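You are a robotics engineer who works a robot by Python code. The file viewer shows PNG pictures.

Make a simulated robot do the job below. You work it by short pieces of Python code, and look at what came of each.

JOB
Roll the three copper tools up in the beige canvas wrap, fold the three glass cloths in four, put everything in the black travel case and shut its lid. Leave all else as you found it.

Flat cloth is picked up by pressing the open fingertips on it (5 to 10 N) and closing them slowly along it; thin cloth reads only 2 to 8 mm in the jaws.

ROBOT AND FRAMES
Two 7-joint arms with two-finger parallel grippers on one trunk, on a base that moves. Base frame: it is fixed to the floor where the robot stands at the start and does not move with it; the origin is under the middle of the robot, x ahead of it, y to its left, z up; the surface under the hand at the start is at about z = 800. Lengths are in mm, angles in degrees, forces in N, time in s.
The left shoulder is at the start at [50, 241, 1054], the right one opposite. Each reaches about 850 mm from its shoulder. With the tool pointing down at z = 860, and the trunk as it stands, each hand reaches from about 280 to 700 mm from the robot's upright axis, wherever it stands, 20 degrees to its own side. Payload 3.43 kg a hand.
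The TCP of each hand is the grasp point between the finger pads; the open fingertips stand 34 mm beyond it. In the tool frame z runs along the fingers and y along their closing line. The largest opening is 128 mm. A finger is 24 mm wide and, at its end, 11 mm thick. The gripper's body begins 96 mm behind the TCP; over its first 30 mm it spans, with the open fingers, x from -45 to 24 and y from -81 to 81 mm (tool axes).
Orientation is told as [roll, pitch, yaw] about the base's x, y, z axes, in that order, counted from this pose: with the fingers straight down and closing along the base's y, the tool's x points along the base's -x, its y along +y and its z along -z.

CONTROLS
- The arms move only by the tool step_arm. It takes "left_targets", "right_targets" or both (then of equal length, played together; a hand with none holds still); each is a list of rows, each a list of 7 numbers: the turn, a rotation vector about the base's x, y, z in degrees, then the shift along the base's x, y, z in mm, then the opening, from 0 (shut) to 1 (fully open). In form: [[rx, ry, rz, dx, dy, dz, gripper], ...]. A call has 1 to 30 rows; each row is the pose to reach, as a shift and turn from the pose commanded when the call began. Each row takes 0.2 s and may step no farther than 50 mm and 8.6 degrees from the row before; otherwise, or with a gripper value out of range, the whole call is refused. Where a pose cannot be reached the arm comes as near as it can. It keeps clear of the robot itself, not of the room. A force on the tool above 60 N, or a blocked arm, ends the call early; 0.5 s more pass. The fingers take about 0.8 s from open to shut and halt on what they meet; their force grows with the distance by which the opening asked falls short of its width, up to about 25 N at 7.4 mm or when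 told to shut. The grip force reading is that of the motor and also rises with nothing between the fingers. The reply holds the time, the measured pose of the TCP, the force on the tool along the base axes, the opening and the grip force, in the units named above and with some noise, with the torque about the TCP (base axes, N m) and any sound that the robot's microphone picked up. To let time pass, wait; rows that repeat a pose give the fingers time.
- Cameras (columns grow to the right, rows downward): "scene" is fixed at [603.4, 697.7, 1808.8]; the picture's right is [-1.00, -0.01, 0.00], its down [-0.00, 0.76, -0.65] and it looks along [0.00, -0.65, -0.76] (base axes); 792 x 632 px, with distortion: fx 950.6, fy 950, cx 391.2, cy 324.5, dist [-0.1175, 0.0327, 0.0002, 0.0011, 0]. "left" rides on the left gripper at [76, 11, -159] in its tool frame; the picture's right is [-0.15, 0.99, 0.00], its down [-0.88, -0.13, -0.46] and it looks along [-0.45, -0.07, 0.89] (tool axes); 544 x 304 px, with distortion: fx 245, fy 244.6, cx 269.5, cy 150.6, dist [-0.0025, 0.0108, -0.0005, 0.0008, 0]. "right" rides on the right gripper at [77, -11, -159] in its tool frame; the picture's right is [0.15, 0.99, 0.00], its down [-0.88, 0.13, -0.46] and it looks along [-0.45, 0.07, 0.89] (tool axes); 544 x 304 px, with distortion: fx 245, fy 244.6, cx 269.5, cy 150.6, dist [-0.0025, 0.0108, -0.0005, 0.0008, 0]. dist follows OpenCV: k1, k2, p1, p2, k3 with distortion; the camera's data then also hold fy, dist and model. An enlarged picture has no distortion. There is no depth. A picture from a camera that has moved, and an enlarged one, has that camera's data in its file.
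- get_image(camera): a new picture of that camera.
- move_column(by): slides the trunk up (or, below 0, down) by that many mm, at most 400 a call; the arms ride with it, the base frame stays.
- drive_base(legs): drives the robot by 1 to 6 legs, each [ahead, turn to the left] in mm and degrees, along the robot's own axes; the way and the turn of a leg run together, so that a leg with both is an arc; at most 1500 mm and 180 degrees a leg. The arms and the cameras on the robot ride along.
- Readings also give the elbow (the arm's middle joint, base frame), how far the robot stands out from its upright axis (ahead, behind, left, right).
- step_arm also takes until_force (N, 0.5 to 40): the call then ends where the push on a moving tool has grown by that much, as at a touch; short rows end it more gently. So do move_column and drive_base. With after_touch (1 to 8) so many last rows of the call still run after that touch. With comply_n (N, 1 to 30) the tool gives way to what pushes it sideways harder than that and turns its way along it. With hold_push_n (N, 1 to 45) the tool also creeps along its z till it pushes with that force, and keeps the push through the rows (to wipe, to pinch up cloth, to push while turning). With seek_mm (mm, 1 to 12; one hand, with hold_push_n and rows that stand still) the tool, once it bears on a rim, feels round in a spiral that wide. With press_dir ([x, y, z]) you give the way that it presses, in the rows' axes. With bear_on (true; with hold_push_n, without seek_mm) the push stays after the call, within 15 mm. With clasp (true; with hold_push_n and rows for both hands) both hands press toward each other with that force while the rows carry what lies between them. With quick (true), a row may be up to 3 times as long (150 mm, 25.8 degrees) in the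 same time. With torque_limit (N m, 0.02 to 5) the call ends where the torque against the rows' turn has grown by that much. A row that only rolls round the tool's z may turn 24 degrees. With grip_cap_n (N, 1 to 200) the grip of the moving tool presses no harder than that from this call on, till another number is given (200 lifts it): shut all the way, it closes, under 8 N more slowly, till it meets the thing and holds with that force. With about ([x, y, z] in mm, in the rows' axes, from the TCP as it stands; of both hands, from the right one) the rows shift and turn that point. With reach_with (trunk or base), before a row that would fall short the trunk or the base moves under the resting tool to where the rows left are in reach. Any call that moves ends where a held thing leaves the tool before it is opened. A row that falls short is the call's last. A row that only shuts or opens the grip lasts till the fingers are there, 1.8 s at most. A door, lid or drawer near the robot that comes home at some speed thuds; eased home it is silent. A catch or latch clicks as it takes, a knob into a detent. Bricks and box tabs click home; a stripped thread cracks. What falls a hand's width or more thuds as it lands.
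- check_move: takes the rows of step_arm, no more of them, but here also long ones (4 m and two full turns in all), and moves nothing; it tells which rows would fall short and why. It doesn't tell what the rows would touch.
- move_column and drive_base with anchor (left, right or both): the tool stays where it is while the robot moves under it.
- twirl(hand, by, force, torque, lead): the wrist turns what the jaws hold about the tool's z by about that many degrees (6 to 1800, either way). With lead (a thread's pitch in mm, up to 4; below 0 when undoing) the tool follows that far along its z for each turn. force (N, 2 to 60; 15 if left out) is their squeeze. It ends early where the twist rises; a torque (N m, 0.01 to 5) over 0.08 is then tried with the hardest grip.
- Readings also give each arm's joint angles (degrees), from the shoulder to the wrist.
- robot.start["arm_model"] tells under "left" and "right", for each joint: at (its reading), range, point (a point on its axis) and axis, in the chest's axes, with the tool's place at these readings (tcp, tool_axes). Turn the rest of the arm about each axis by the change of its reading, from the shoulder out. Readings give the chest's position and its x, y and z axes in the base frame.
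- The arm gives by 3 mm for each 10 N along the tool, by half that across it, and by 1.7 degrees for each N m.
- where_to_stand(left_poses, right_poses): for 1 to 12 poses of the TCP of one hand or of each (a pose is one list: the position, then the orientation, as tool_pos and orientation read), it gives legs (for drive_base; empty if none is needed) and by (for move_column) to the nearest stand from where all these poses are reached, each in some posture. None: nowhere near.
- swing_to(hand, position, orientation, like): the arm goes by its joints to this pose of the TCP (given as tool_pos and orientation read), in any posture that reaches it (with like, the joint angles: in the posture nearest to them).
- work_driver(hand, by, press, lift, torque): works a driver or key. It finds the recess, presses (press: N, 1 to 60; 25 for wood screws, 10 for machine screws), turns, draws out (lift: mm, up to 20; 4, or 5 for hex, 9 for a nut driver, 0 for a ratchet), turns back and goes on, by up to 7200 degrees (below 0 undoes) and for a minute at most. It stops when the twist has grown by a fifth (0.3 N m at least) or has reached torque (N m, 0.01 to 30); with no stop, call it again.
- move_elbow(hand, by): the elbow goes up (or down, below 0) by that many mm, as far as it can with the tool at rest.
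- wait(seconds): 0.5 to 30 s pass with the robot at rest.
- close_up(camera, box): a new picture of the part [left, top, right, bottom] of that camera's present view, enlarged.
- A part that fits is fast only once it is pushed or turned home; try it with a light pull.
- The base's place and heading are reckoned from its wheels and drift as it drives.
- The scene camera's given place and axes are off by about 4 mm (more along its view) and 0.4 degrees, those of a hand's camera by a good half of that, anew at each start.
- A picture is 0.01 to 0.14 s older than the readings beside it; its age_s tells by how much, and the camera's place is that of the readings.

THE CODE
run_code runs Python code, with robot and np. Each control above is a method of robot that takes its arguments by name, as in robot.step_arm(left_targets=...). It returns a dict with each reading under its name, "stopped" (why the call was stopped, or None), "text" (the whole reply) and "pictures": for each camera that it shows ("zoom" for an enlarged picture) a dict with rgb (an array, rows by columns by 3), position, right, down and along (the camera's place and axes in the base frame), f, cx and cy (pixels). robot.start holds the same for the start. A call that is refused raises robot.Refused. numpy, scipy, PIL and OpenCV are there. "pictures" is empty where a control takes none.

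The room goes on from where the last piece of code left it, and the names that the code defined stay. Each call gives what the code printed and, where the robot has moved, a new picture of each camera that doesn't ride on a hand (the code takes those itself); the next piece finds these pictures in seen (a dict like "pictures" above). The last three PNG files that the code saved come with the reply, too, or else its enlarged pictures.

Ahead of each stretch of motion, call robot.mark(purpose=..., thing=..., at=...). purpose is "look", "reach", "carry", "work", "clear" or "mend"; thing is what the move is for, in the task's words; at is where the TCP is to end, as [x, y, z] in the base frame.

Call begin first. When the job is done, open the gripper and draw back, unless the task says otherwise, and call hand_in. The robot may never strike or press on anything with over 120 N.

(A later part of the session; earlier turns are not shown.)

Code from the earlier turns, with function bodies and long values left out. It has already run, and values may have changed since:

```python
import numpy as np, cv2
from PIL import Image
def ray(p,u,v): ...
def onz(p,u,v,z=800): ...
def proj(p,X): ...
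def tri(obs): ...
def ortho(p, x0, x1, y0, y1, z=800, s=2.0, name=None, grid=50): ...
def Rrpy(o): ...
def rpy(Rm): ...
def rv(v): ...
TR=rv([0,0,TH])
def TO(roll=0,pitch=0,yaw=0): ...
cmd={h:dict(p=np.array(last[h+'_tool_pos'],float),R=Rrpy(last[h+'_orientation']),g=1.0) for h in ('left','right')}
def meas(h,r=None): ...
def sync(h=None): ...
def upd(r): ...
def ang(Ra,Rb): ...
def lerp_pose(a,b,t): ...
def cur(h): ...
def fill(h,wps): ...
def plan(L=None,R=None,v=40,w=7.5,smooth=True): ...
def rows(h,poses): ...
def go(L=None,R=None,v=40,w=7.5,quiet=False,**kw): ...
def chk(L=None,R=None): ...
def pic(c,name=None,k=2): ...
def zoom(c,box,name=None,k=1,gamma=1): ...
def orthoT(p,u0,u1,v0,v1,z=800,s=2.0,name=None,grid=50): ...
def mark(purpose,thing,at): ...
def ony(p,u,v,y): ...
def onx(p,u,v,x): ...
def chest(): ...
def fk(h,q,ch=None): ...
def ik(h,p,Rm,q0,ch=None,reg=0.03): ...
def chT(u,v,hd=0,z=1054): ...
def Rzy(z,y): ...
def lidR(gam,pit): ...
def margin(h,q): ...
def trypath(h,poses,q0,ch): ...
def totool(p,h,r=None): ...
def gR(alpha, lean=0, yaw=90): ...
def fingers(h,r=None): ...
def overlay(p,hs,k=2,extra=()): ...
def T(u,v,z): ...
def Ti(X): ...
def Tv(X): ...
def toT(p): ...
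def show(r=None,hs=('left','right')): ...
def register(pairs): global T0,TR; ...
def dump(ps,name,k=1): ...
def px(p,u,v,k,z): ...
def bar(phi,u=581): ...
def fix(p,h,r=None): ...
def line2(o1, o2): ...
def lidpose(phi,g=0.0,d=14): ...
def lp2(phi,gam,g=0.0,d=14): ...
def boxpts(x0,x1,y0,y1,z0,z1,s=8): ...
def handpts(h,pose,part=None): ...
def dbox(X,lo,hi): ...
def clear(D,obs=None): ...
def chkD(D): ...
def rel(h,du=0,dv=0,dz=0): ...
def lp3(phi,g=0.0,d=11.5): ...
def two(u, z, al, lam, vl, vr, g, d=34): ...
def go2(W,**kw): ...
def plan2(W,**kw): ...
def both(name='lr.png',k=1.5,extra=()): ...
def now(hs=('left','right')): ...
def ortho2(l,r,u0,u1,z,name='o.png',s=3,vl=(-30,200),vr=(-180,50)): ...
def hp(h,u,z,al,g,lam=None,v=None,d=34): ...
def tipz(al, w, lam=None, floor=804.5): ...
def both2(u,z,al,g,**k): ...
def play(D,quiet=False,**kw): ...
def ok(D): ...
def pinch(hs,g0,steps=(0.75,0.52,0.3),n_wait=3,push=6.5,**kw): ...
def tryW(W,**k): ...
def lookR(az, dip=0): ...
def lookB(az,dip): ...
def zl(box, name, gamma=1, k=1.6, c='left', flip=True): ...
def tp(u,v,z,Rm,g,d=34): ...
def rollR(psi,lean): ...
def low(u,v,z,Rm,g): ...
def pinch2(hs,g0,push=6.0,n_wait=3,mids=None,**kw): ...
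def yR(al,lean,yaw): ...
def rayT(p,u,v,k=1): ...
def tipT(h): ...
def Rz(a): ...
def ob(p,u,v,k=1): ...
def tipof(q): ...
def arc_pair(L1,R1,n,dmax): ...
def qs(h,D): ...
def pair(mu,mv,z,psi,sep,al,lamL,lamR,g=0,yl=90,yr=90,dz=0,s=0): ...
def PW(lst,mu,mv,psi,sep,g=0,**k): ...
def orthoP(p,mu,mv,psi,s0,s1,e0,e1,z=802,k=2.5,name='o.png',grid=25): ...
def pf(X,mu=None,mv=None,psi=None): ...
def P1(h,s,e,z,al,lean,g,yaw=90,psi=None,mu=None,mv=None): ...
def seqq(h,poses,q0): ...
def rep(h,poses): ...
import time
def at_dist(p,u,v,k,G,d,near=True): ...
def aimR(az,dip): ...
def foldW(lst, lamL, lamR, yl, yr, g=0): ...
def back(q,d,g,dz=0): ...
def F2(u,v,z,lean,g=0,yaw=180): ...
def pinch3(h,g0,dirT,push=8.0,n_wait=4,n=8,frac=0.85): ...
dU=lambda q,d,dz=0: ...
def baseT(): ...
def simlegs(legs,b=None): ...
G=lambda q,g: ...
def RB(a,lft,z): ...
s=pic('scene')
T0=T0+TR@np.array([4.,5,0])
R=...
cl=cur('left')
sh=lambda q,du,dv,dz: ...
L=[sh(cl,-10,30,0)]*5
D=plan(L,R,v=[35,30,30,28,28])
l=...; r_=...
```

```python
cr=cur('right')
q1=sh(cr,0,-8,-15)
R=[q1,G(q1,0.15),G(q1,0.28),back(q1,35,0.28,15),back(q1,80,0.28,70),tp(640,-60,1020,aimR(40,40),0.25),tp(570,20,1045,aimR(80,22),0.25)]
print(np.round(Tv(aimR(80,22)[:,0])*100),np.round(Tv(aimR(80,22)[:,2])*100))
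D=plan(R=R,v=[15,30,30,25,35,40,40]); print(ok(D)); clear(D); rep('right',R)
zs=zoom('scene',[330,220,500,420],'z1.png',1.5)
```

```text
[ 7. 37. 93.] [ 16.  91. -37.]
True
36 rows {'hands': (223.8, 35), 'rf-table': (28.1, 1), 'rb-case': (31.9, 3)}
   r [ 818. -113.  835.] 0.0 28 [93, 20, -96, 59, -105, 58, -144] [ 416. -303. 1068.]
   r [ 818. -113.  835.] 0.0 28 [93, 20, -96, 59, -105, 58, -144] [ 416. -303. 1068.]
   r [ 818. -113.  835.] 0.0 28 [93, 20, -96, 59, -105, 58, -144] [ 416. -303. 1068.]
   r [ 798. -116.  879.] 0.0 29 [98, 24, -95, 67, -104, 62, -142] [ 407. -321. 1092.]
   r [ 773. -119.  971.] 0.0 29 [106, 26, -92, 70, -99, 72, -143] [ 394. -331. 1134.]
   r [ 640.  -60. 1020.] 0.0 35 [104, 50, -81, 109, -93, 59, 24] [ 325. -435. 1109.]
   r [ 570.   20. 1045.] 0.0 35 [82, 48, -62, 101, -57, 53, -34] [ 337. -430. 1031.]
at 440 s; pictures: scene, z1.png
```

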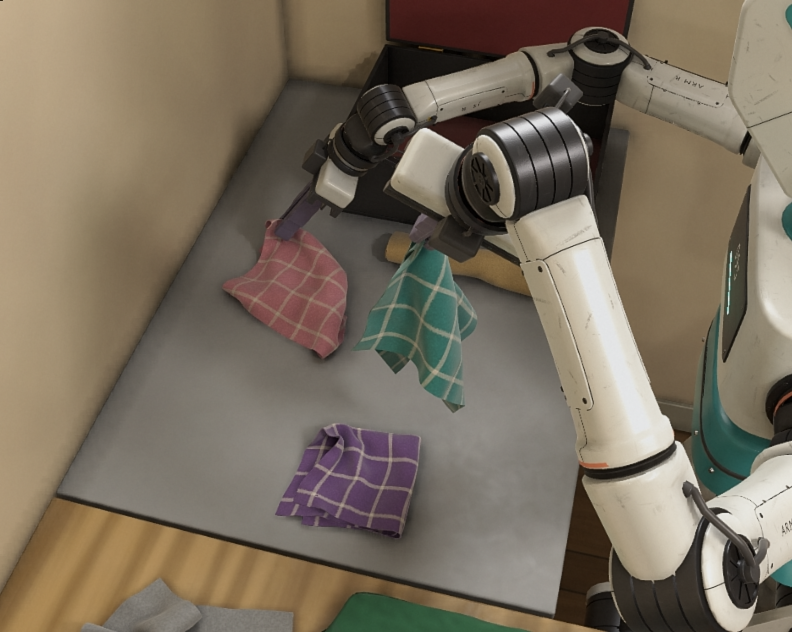

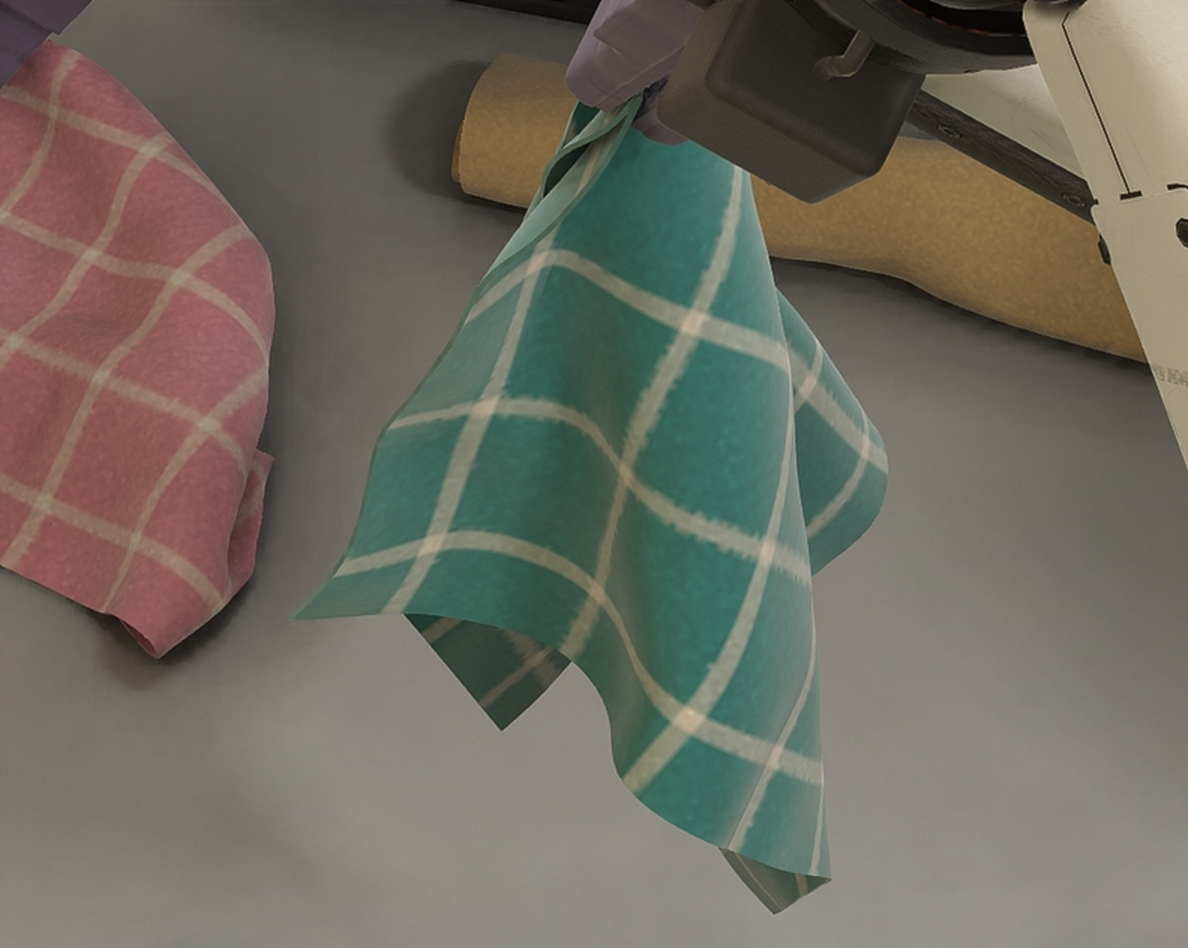

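```python
qe=tp(575,10,1050,aimR(85,20),0.25); qb=back(q1,75,0.28,60)
mid=lerp_pose(qb,qe,0.5); mid=(mid[0]+np.array([0,0,15.]),mid[1],0.25)
R=[q1,G(q1,0.15),G(q1,0.28),back(q1,35,0.28,15),qb,mid,qe]
D=plan(R=R,v=[15,30,30,25,35,40,40]); print(ok(D)); clear(D); rep('right',R[-3:])
if ok(D):
    mark('clear','pink glass cloth',qb[0]); r=play(plan(R=R[:5],v=[15,30,30,25,35]),quiet=True)
    mark('reach','teal glass cloth, a corner',qe[0]); r=play(plan(R=R[5:],v=40))
    time.sleep(2)
    l,r_=both('lr.png',k=2)
```

```text
True
29 rows {'hands': (230.8, 28), 'rf-table': (28.1, 1), 'rb-case': (31.9, 3)}
   r [ 775. -119.  956.] 0.0 30 [105, 26, -92, 70, -100, 70, -142] [ 395. -332. 1128.]
   r [ 667.  -54. 1009.] 0.0 25 [104, 25, -78, 56, -66, 90, -104] [ 399. -324. 1128.]
   r [ 575.   10. 1050.] 0.0 27 [89, 49, -72, 95, -41, 54, -49] [ 336. -432. 1055.]
t 447.0 stopped: None
  right T [ 572.1  -21.8 1062.2] z [  9.  94. -34.] y [100.  -9.   0.] F [-0.3  3.4  0.4] w 33.0 gf 0.1 q [88, 49, -72, 95, -42, 54, -49] elb [ 336. -432. 1054.]
   > stops so far: 1
at 447 s; pictures: scene
```

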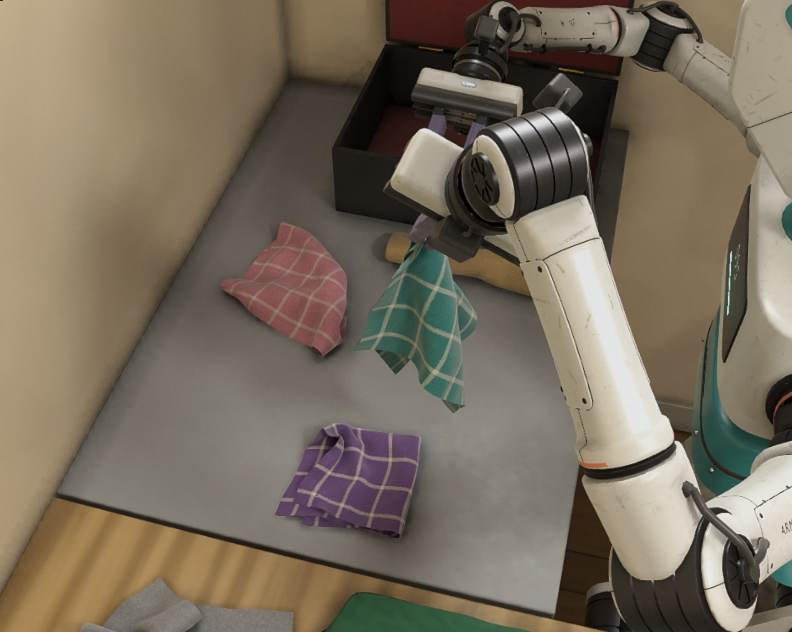

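View /workdir/runs/start0/lr.png

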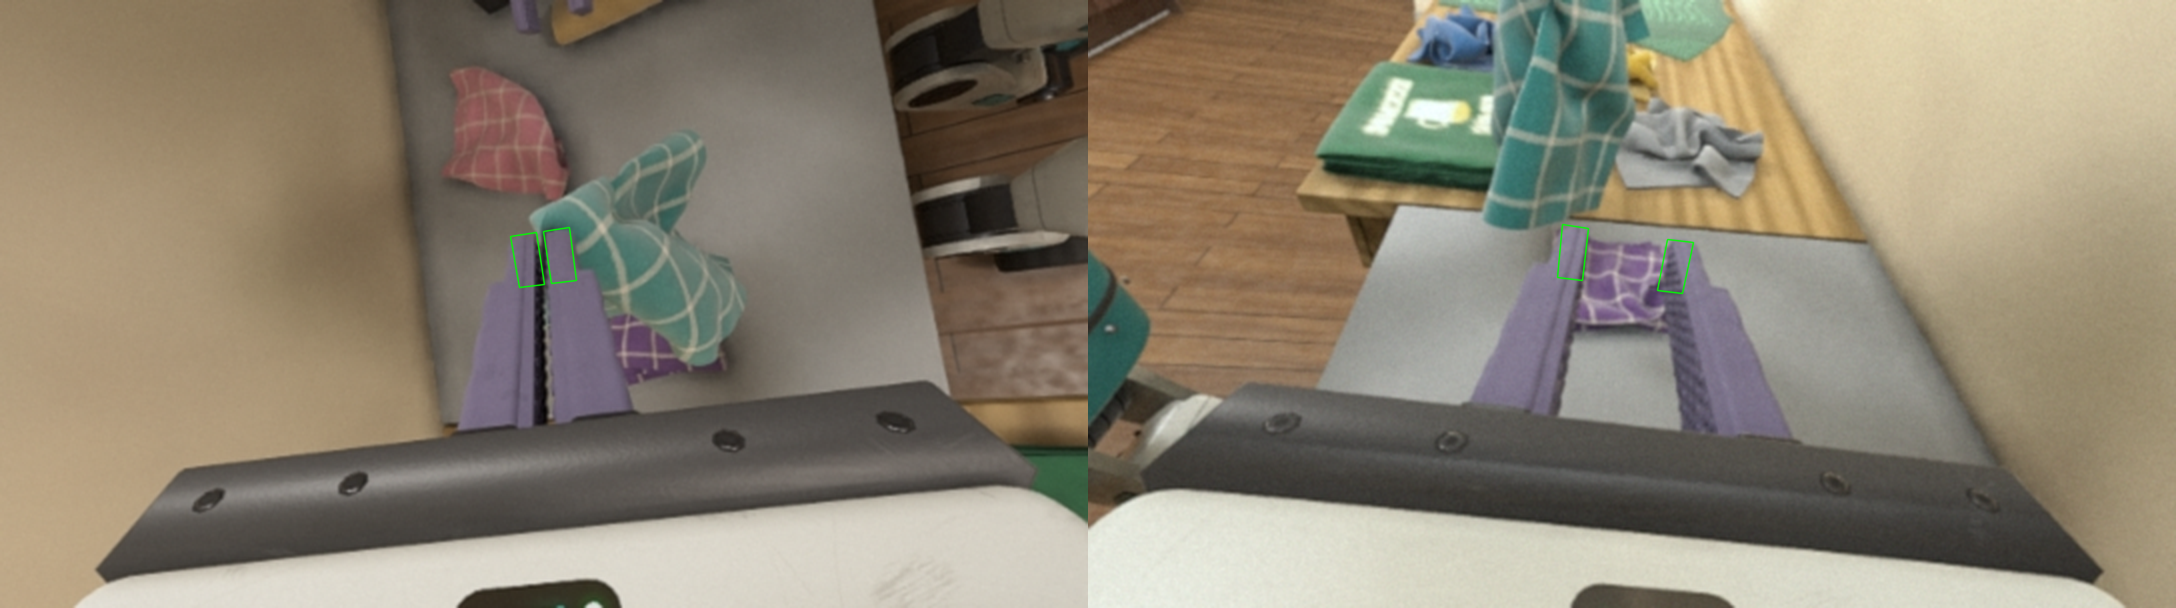

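```python
zr=fix(zoom('right',[170,0,310,125],None),'right')
zs=zoom('scene',[330,220,500,420],None)
dump([np.array(Image.fromarray(zr['rgb']).resize((1360,768),Image.LANCZOS)),zs['rgb']],'z.png')
G0=tipT('left'); print(G0)
for nm,(u,v) in {'P':(294,618),'low1':(776,913),'low2':(501,730)}.items():
    o,d=rayT(zs,u,v,1.5); print(nm,[ (o+d*((z-o[2])/d[2])).round() for z in (1080,1050,1000,950,900)])
```

```text
[ 536.   208.9 1200.1]
P [array([ 600.,  259., 1080.]), array([ 608.,  235., 1050.]), array([ 621.,  197., 1000.]), array([634., 158., 950.]), array([647., 119., 900.])]
low1 [array([ 487.,  307., 1080.]), array([ 490.,  286., 1050.]), array([ 495.,  250., 1000.]), array([500., 215., 950.]), array([505., 179., 900.])]
low2 [array([ 551.,  277., 1080.]), array([ 557.,  254., 1050.]), array([ 566.,  216., 1000.]), array([576., 179., 950.]), array([585., 141., 900.])]
at 447 s; pictures: none, as the robot has not moved
```

View /workdir/runs/start0/z.png

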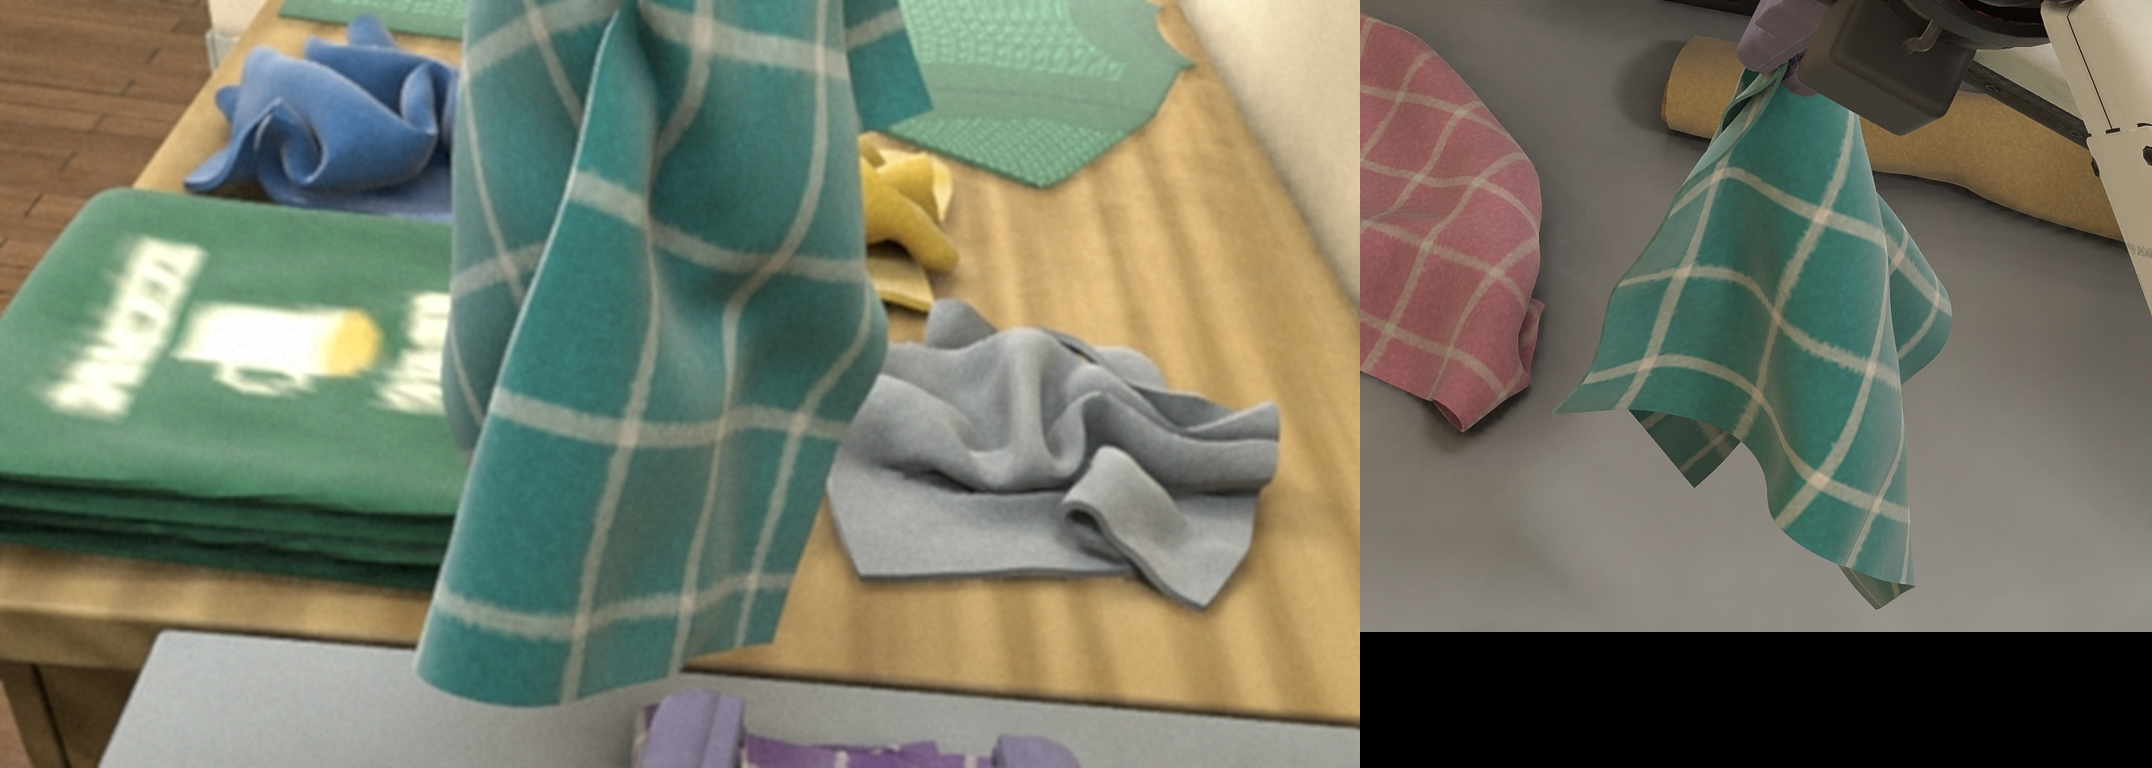

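```python
P={'low2':((772,643),(337,487)),'P':((930,108),(195,412)),'P_edge20':((905,15),(222,383)),'low2_a':((790,578),(283,425)),'low2_b':((738,648),(323,470)),'low2_c':((738,648),(372,445)),'low2_d':((790,578),(323,470))}
for n,(a,b) in P.items():
    X,e=tri([ob(zr,*a,2.5),ob(zs,*b,1)]); print(n,X.round(),e)
z4=zoom('scene',[365,335,425,385],'z1.png',1)
```

```text
low2 [574. 178. 950.] [0.4, 0.4]
P [ 603.  245. 1062.] [2.0, 2.0]
P_edge20 [ 594.  246. 1081.] [1.7, 1.7]
low2_a [586. 175. 974.] [9.7, 9.7]
low2_b [573. 174. 952.] [8.1, 8.1]
low2_c [565. 163. 958.] [0.5, 0.5]
low2_d [578. 185. 966.] [0.7, 0.7]
at 447 s; pictures: z1.png
```

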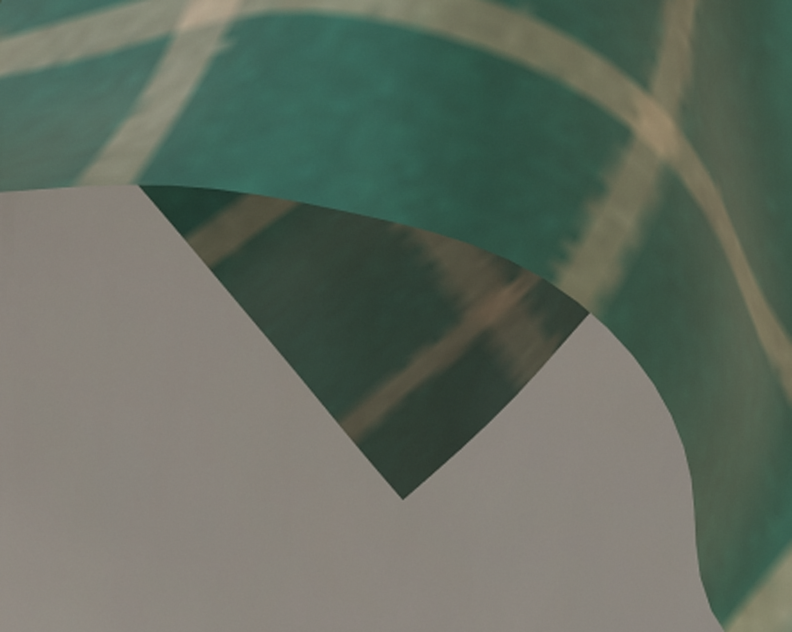

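```python
for Rm,pos in [(gR(22,15,10),(530,185,1135)),(gR(20,25,10),(530,185,1135)),(gR(25,20,5),(530,185,1140))]:
    L=[tp(*pos,Rm,0)]
    D=plan(L=L,w=6); print(ok(D),np.round(Tv(Rm[:,0])*100),np.round(Tv(Rm[:,1])*100)); clear(D); rep('left',L)
print(np.round(Tv(cur('left')[1][:,0])*100))
```

```text
True [-93. -17. -33.] [ -7.  95. -30.]
14 rows {'hands': (174.8, 13)}
   l [ 530.  185. 1135.] 0.0 15 [128, 44, -78, 94, -68, 100, -113] [ 314.  470. 1203.]
True [-95. -16. -27.] [ -2.  89. -45.]
13 rows {'hands': (176.6, 12)}
   l [ 530.  185. 1135.] 0.0 20 [123, 49, -75, 93, -63, 95, -117] [ 309.  491. 1179.]
True [-92.  -8. -39.] [  7.  94. -35.]
15 rows {'hands': (178.0, 14)}
   l [ 530.  185. 1140.] 0.0 19 [126, 48, -76, 97, -67, 95, -119] [ 306.  487. 1189.]
[-22. -86.  45.]
at 447 s; pictures: scene
```

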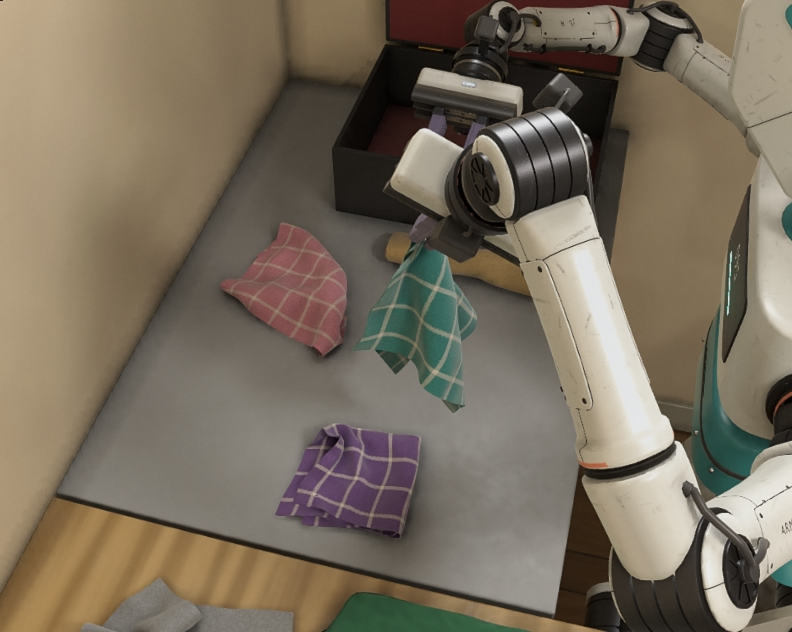

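```python
L=[tp(530,190,1135,gR(22,15,-8),0)]
D=plan(L=L,w=6.5)
if ok(D):
    mark('work','teal glass cloth, turn a corner to the other hand',L[0][0])
    r=play(D); time.sleep(3)
    l,r_=both('lr.png',k=2)
```

```text
t 450.6 stopped: None
  left T [ 518.5  198.7 1165.5] z [ 36. -26. -90.] y [ 23.  96. -18.] F [ 0.4 -2.1  0.1] w 3.1 gf 3.7 q [126, 44, -76, 94, -68, 101, -131] elb [ 317.  471. 1198.]
   > stops so far: 1
at 454 s; pictures: scene
```

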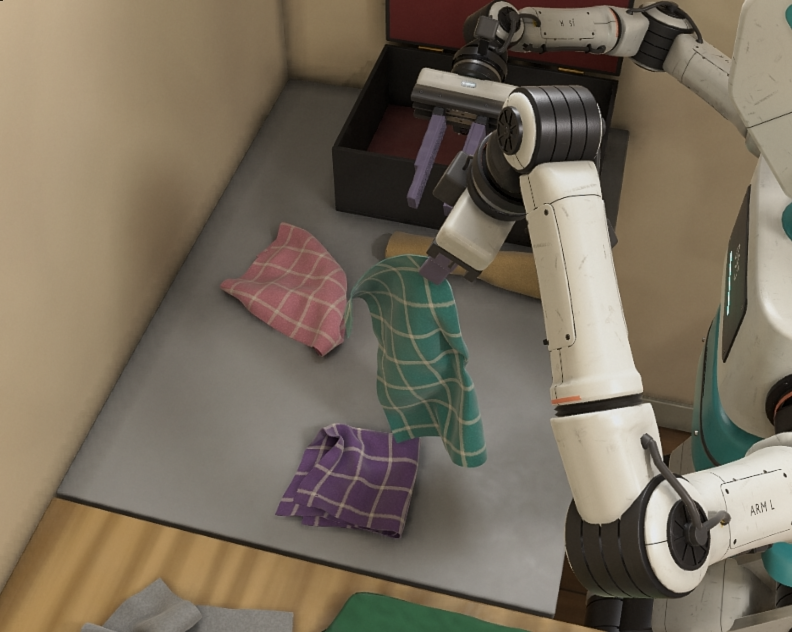

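```python
zr=fix(zoom('right',[170,0,320,150],None),'right')
zs=zoom('scene',[330,230,500,430],None)
dump([np.array(Image.fromarray(zr['rgb']).resize((1360,768),Image.LANCZOS)),zs['rgb']],'z.png')
```

```text
at 454 s; pictures: none, as the robot has not moved
```

View /workdir/runs/start0/z.png

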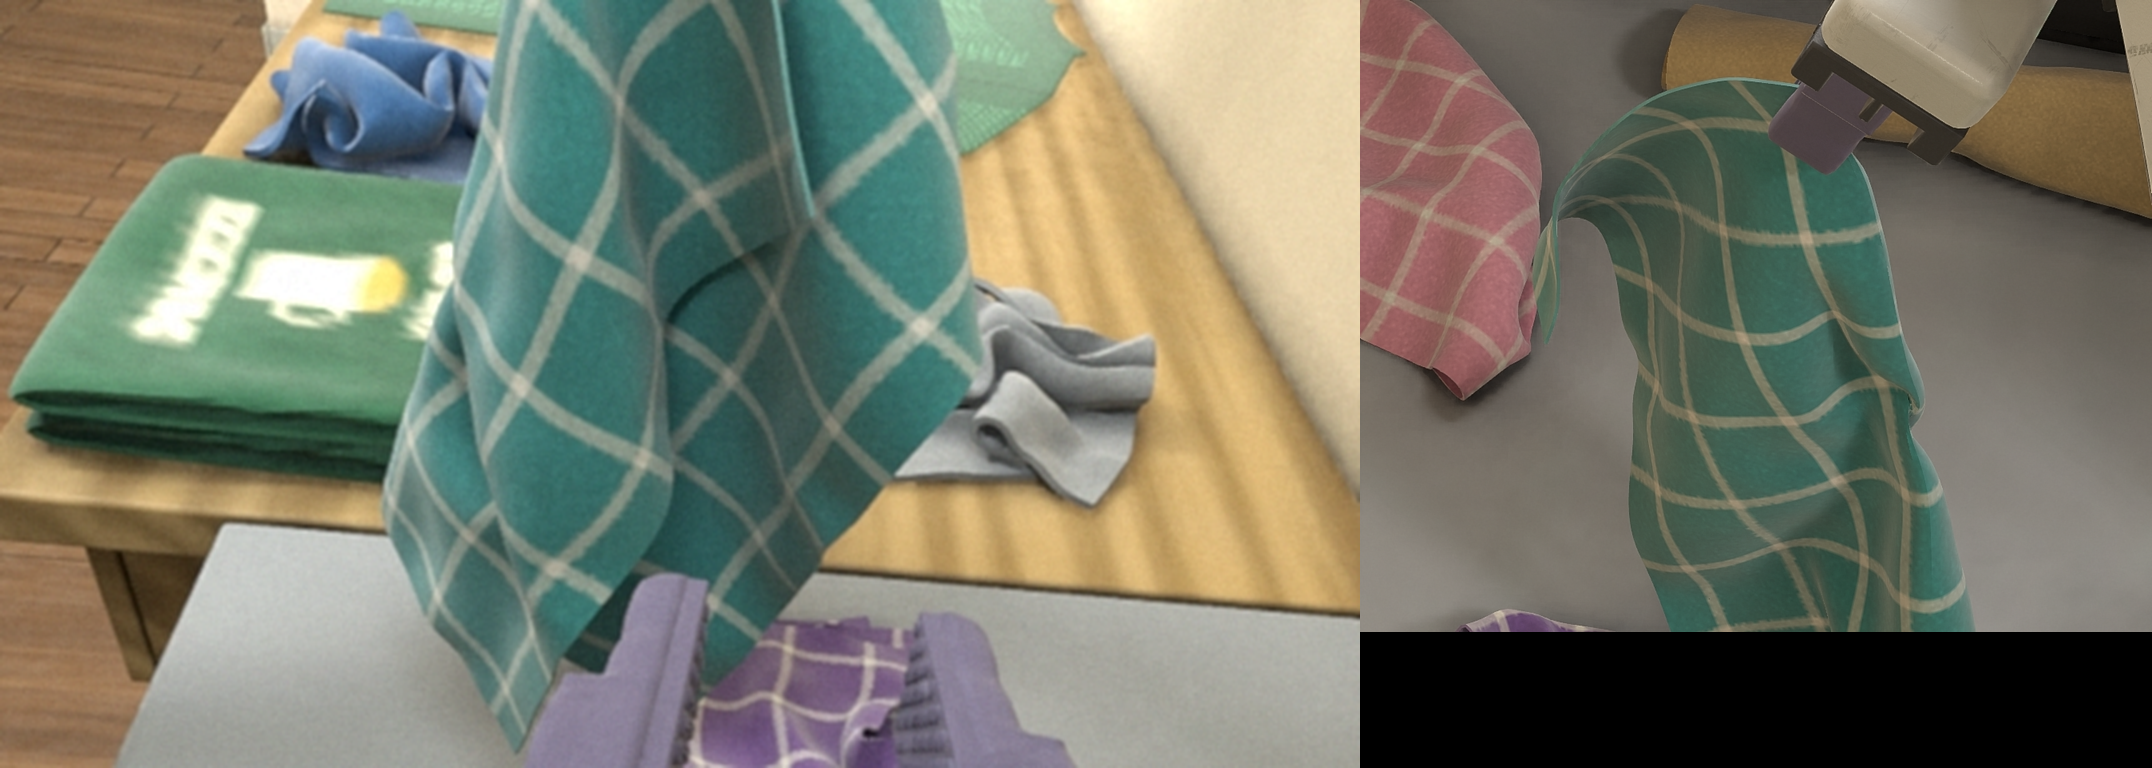

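```python
time.sleep(3)
zr=fix(zoom('right',[170,0,320,150],None),'right')
zs=zoom('scene',[320,235,510,480],None)
zl=fix(zoom('left',[170,0,400,170],None),'left')
dump([np.array(Image.fromarray(zr['rgb']).resize((1088,614),Image.LANCZOS)),zs['rgb']],'z.png')
l=fix(pic('left'),'left'); dump([l],'a.png',2)
print(zr['age_s'] if 'age_s' in zr else zr.keys())
```

```text
0.024
at 454 s; pictures: z.png, a.png
```

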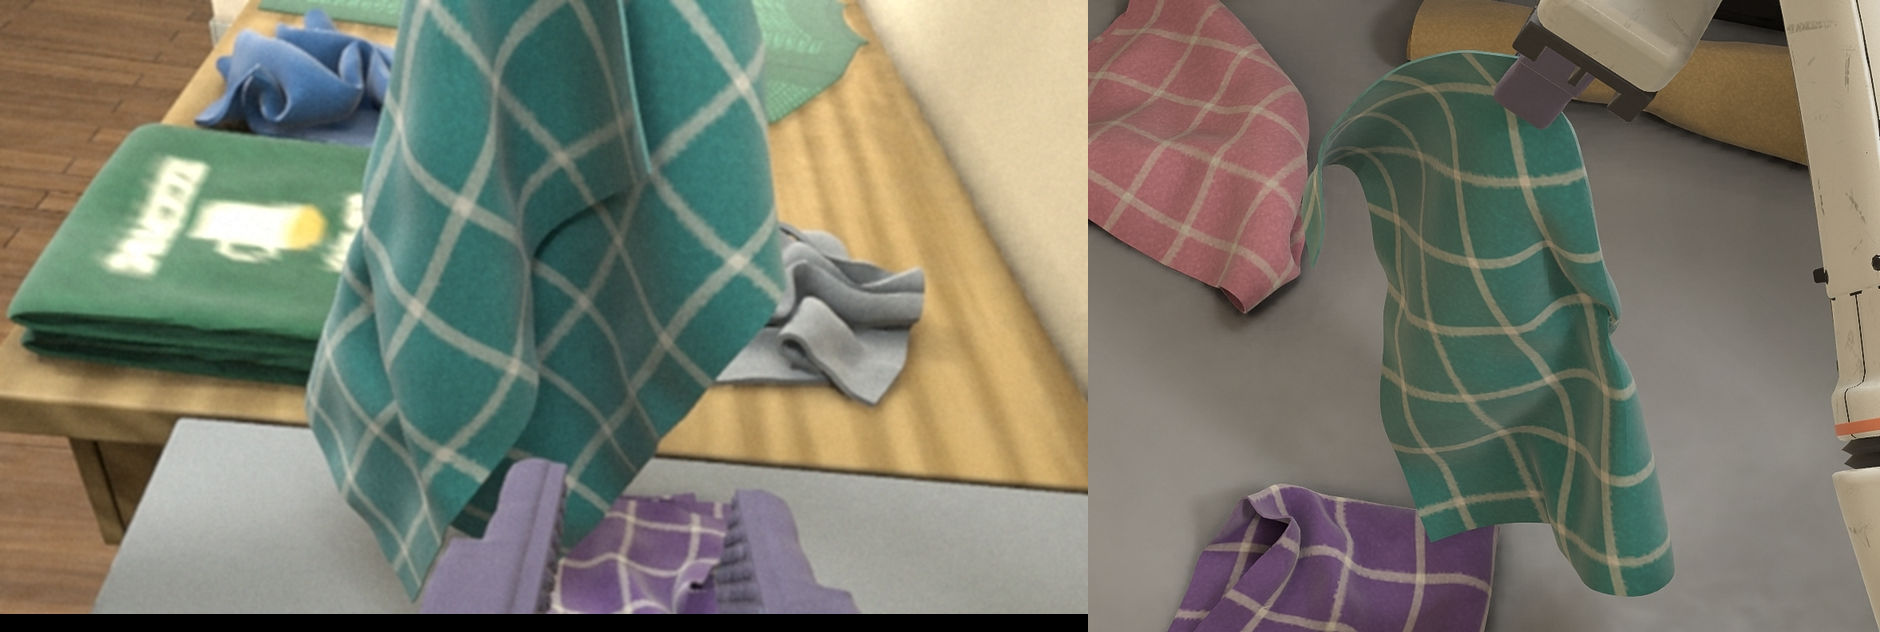

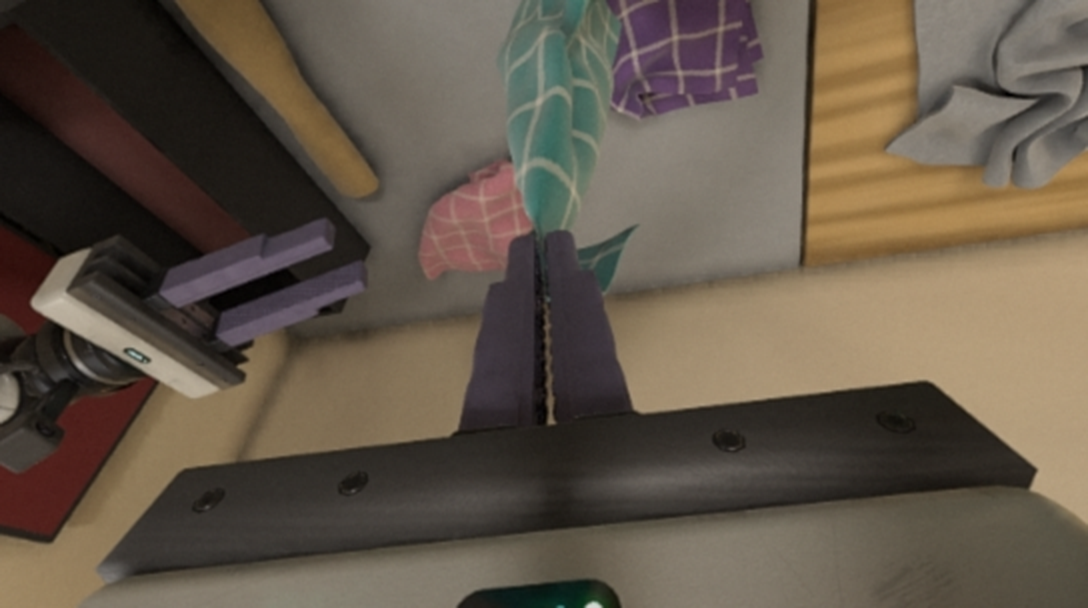

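View /workdir/runs/start0/z.png

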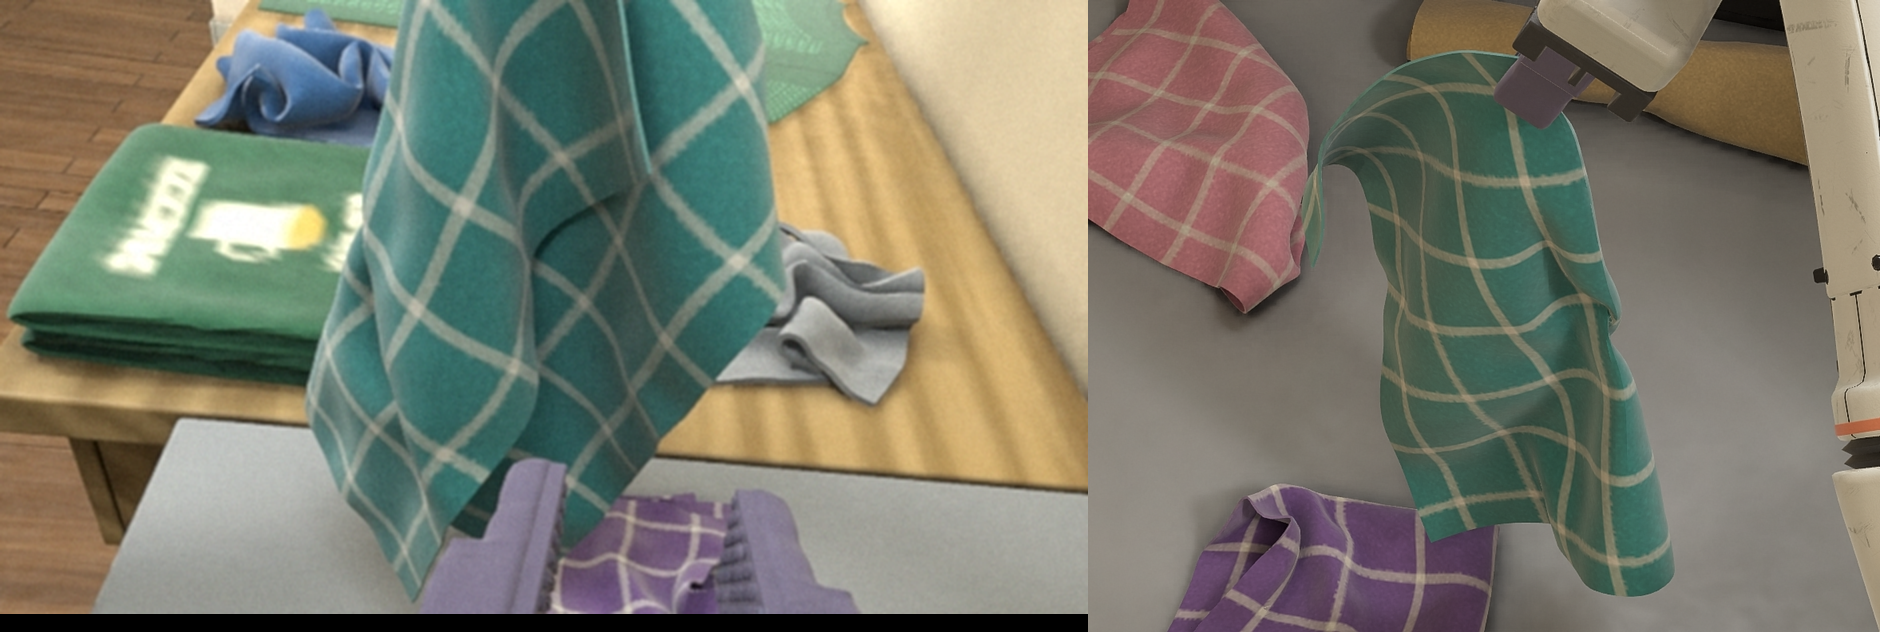

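```python
zq=fix(zoom('right',[225,0,285,70],'z1.png',2.5),'right')
G0=tipT('left')
X,e=tri([ob(l,637,225,2),ob(zs,224,268,1)]); print('P',X.round(),e,np.linalg.norm(X-G0))
X,e=tri([ob(zr,570,550,2),ob(zs,344,542,1)]); print('low2',X.round(),e,np.linalg.norm(X-G0))
for d in (110,125,140): print('Q',at_dist(zr,648,172,2,G0,d))
for d in (280,300): print('low1',at_dist(zr,415,600,2,G0,d))
print(toT(zq)['position'],zq['f'])
```

```text
P [ 619.  208. 1029.] [2.5, 2.5] 139.28423054392584
low2 [572. 210. 852.] [3.8, 3.8] 287.06599778911396
Q [array([ 576.,  103., 1085.]), array([ 586.,  204., 1041.])]
Q [array([ 574.,   80., 1095.]), array([ 589.,  228., 1031.])]
Q [array([ 572.,   60., 1103.]), array([ 591.,  248., 1022.])]
low1 [array([ 543.,  -90., 1133.]), array([507., 165., 857.])]
low1 [array([ 546., -109., 1154.]), array([504., 185., 836.])]
[ 550.8 -143.7 1190.9] 1076.2
at 454 s; pictures: z1.png
```

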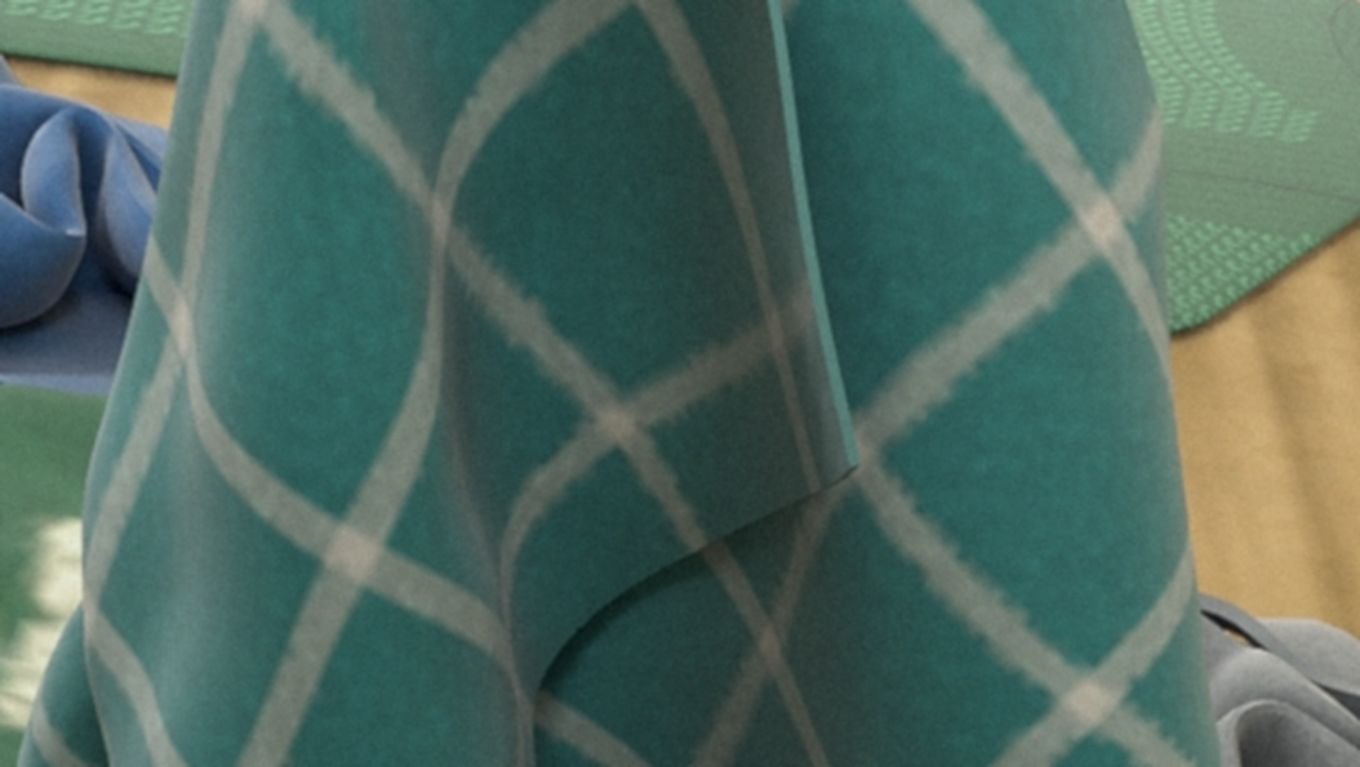

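```python
Rm=aimR(97,22)
q=tp(583,52,1103,Rm,0.22)
D=plan(R=[q],v=25); clear(D)
if ok(D):
    mark('reach','teal glass cloth, upper corner',q[0]); r=play(D); time.sleep(1)
    zq2=fix(zoom('right',[225,40,315,130],'z1.png',2.5),'right')
```

```text
3 rows {'hands': (129.0, 2)}
t 455.5 stopped: None
  right T [ 587.1   21.3 1116. ] z [-12.  92. -38.] y [99. 13. -0.] F [-0.9  2.7  0.7] w 28.1 gf 0.1 q [96, 31, -70, 72, -38, 72, -54] elb [ 391. -357. 1087.]
   > stops so far: 1
at 456 s; pictures: scene, z1.png
```

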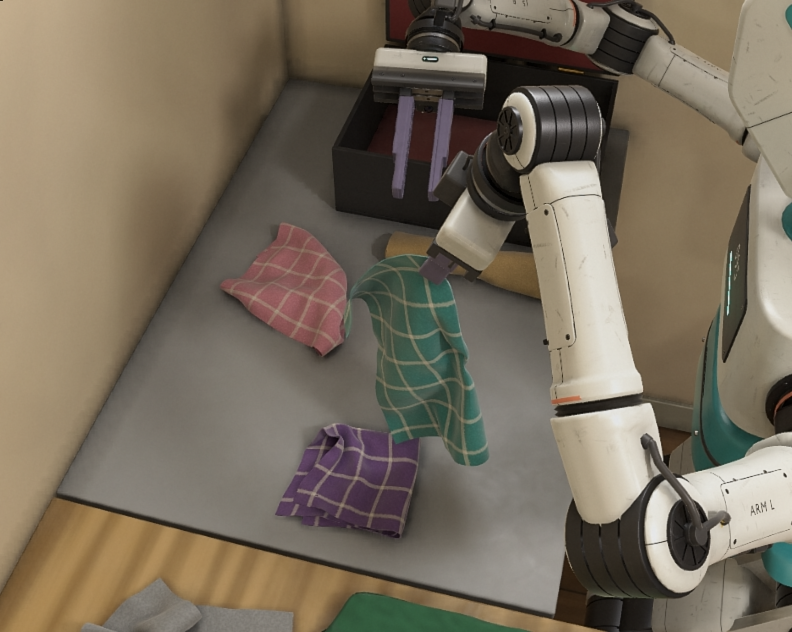

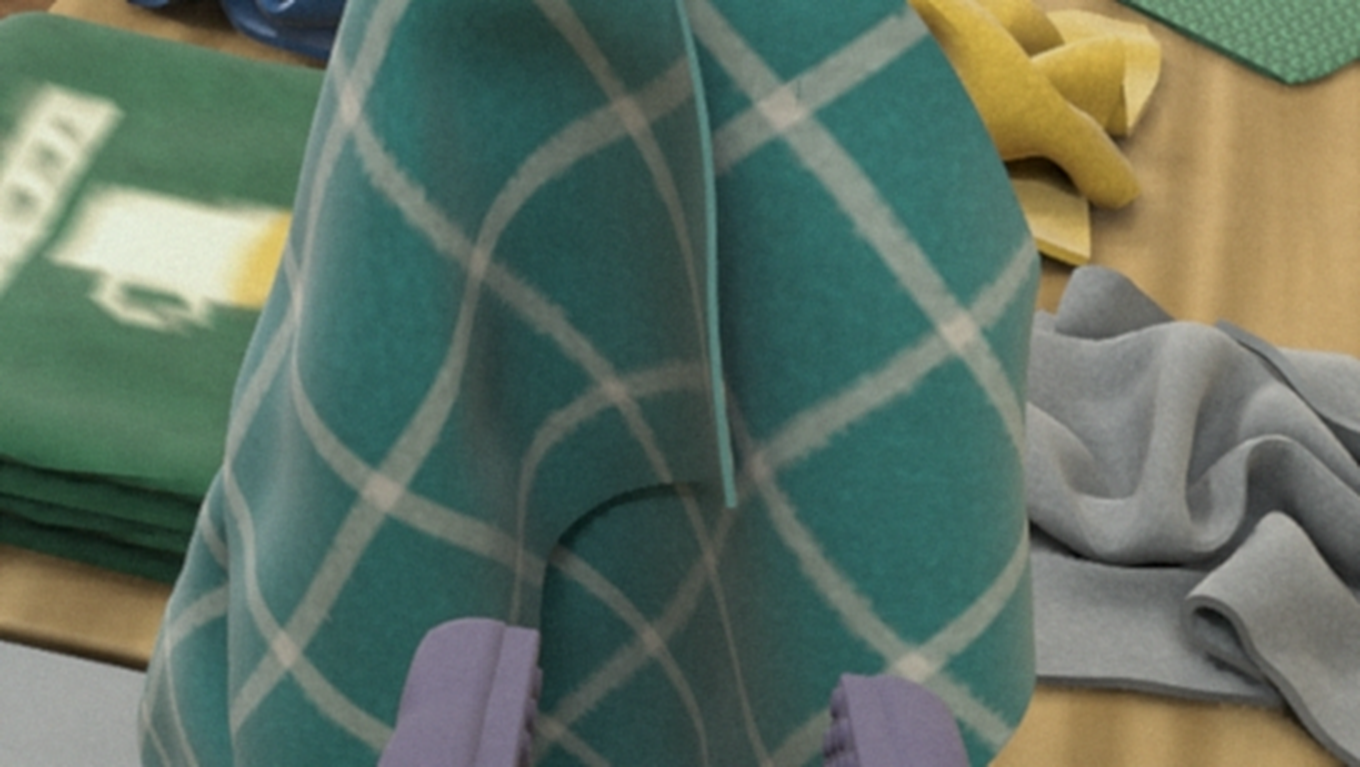

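```python
P={'Q':((856,465),(731,505)),'e20':((816,295),(717,378)),'x20_60':((615,420),(617,390)),'b60':((705,545),(683,484)),'x60_60':((440,212),(478,262))}
XX={}
for n,(a,b) in P.items():
    X,e=tri([ob(zq,*a,2.5),ob(zq2,*b,2.5)]); XX[n]=X; print(n,X.round(),e)
print(np.linalg.norm(XX['Q']-XX['e20']),np.linalg.norm(XX['Q']-XX['b60']),np.linalg.norm(XX['Q']-G0),np.linalg.norm(XX['x20_60']-XX['x60_60']))
```

```text
Q [ 581.  145. 1066.] [0.2, 0.2]
e20 [ 575.  156. 1079.] [0.2, 0.2]
x20_60 [ 556.  196. 1046.] [0.3, 0.3]
b60 [ 569.  194. 1032.] [0.8, 0.8]
x60_60 [ 535.  181. 1073.] [0.1, 0.1]
17.672237395633434 60.468244289549865 96.26577212478604 37.46196019545768
at 456 s; pictures: none, as the robot has not moved
```

```python
Rm=aimR(103,20); tgt=np.array([574.5,168,1064])
q=tp(*tgt,Rm,0.2)
D=plan(R=[back(q,55,0.2),q],v=[25,16]); clear(D)
if ok(D):
    r=play(D)
    z_=fix(zoom('right',[215,50,325,160],'z1.png',2),'right')
def shut(*hs,g=0.0):
    a={h+'_targets':[[0,0,0,0,0,0,g]] for h in hs}
    r=upd(robot.step_arm(**a))
    for h in hs: cmd[h]['g']=g
    show(r,hs); return r
```

```text
7 rows {'hands': (67.0, 6)}
t 457.7 stopped: None
  right T [ 582.2  137.3 1076. ] z [-21.  92. -34.] y [97. 23.  0.] F [0.9 2.2 0.5] w 25.1 gf 0.0 q [92, 15, -72, 64, -39, 66, -60] elb [ 422. -276. 1070.]
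   > stops so far: 1
at 458 s; pictures: scene, z1.png
```

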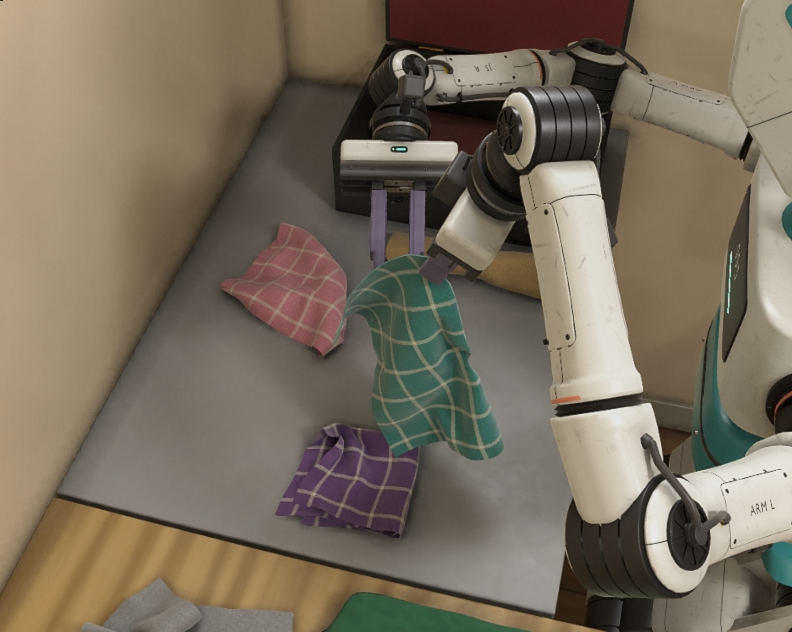

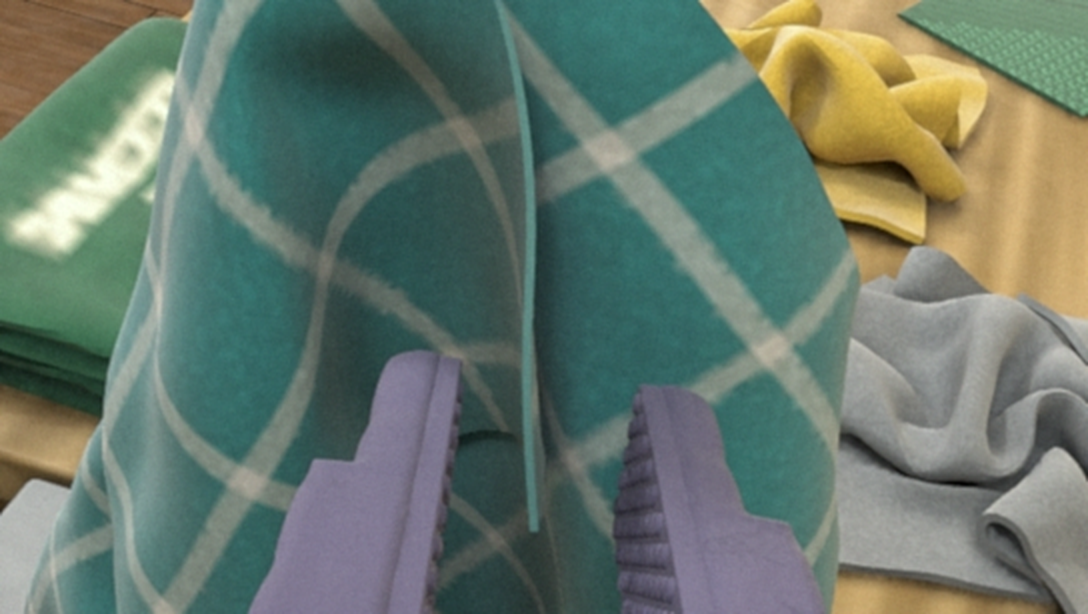

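```python
X,e=tri([ob(z_,534,530,2),ob(zq2,731,505,2.5)]); print(X.round(),e,(meas('right')[1].T@(T(*X)-meas('right')[0])).round())
r=shut('right')
z_=fix(zoom('right',[215,50,325,160],'z1.png',2),'right')
```

```text
[ 579.  159. 1056.] [1.0, 1.0] [-11.   2.  27.]
t 461.5 stopped: None
  right T [ 581.7  137.5 1076.1] z [-21.  92. -34.] y [97. 23.  0.] F [0.6 2.5 0.2] w 2.0 gf 25.1 q [92, 15, -72, 64, -39, 66, -60] elb [ 422. -276. 1070.]
   > stops so far: 1
at 462 s; pictures: scene, z1.png
```

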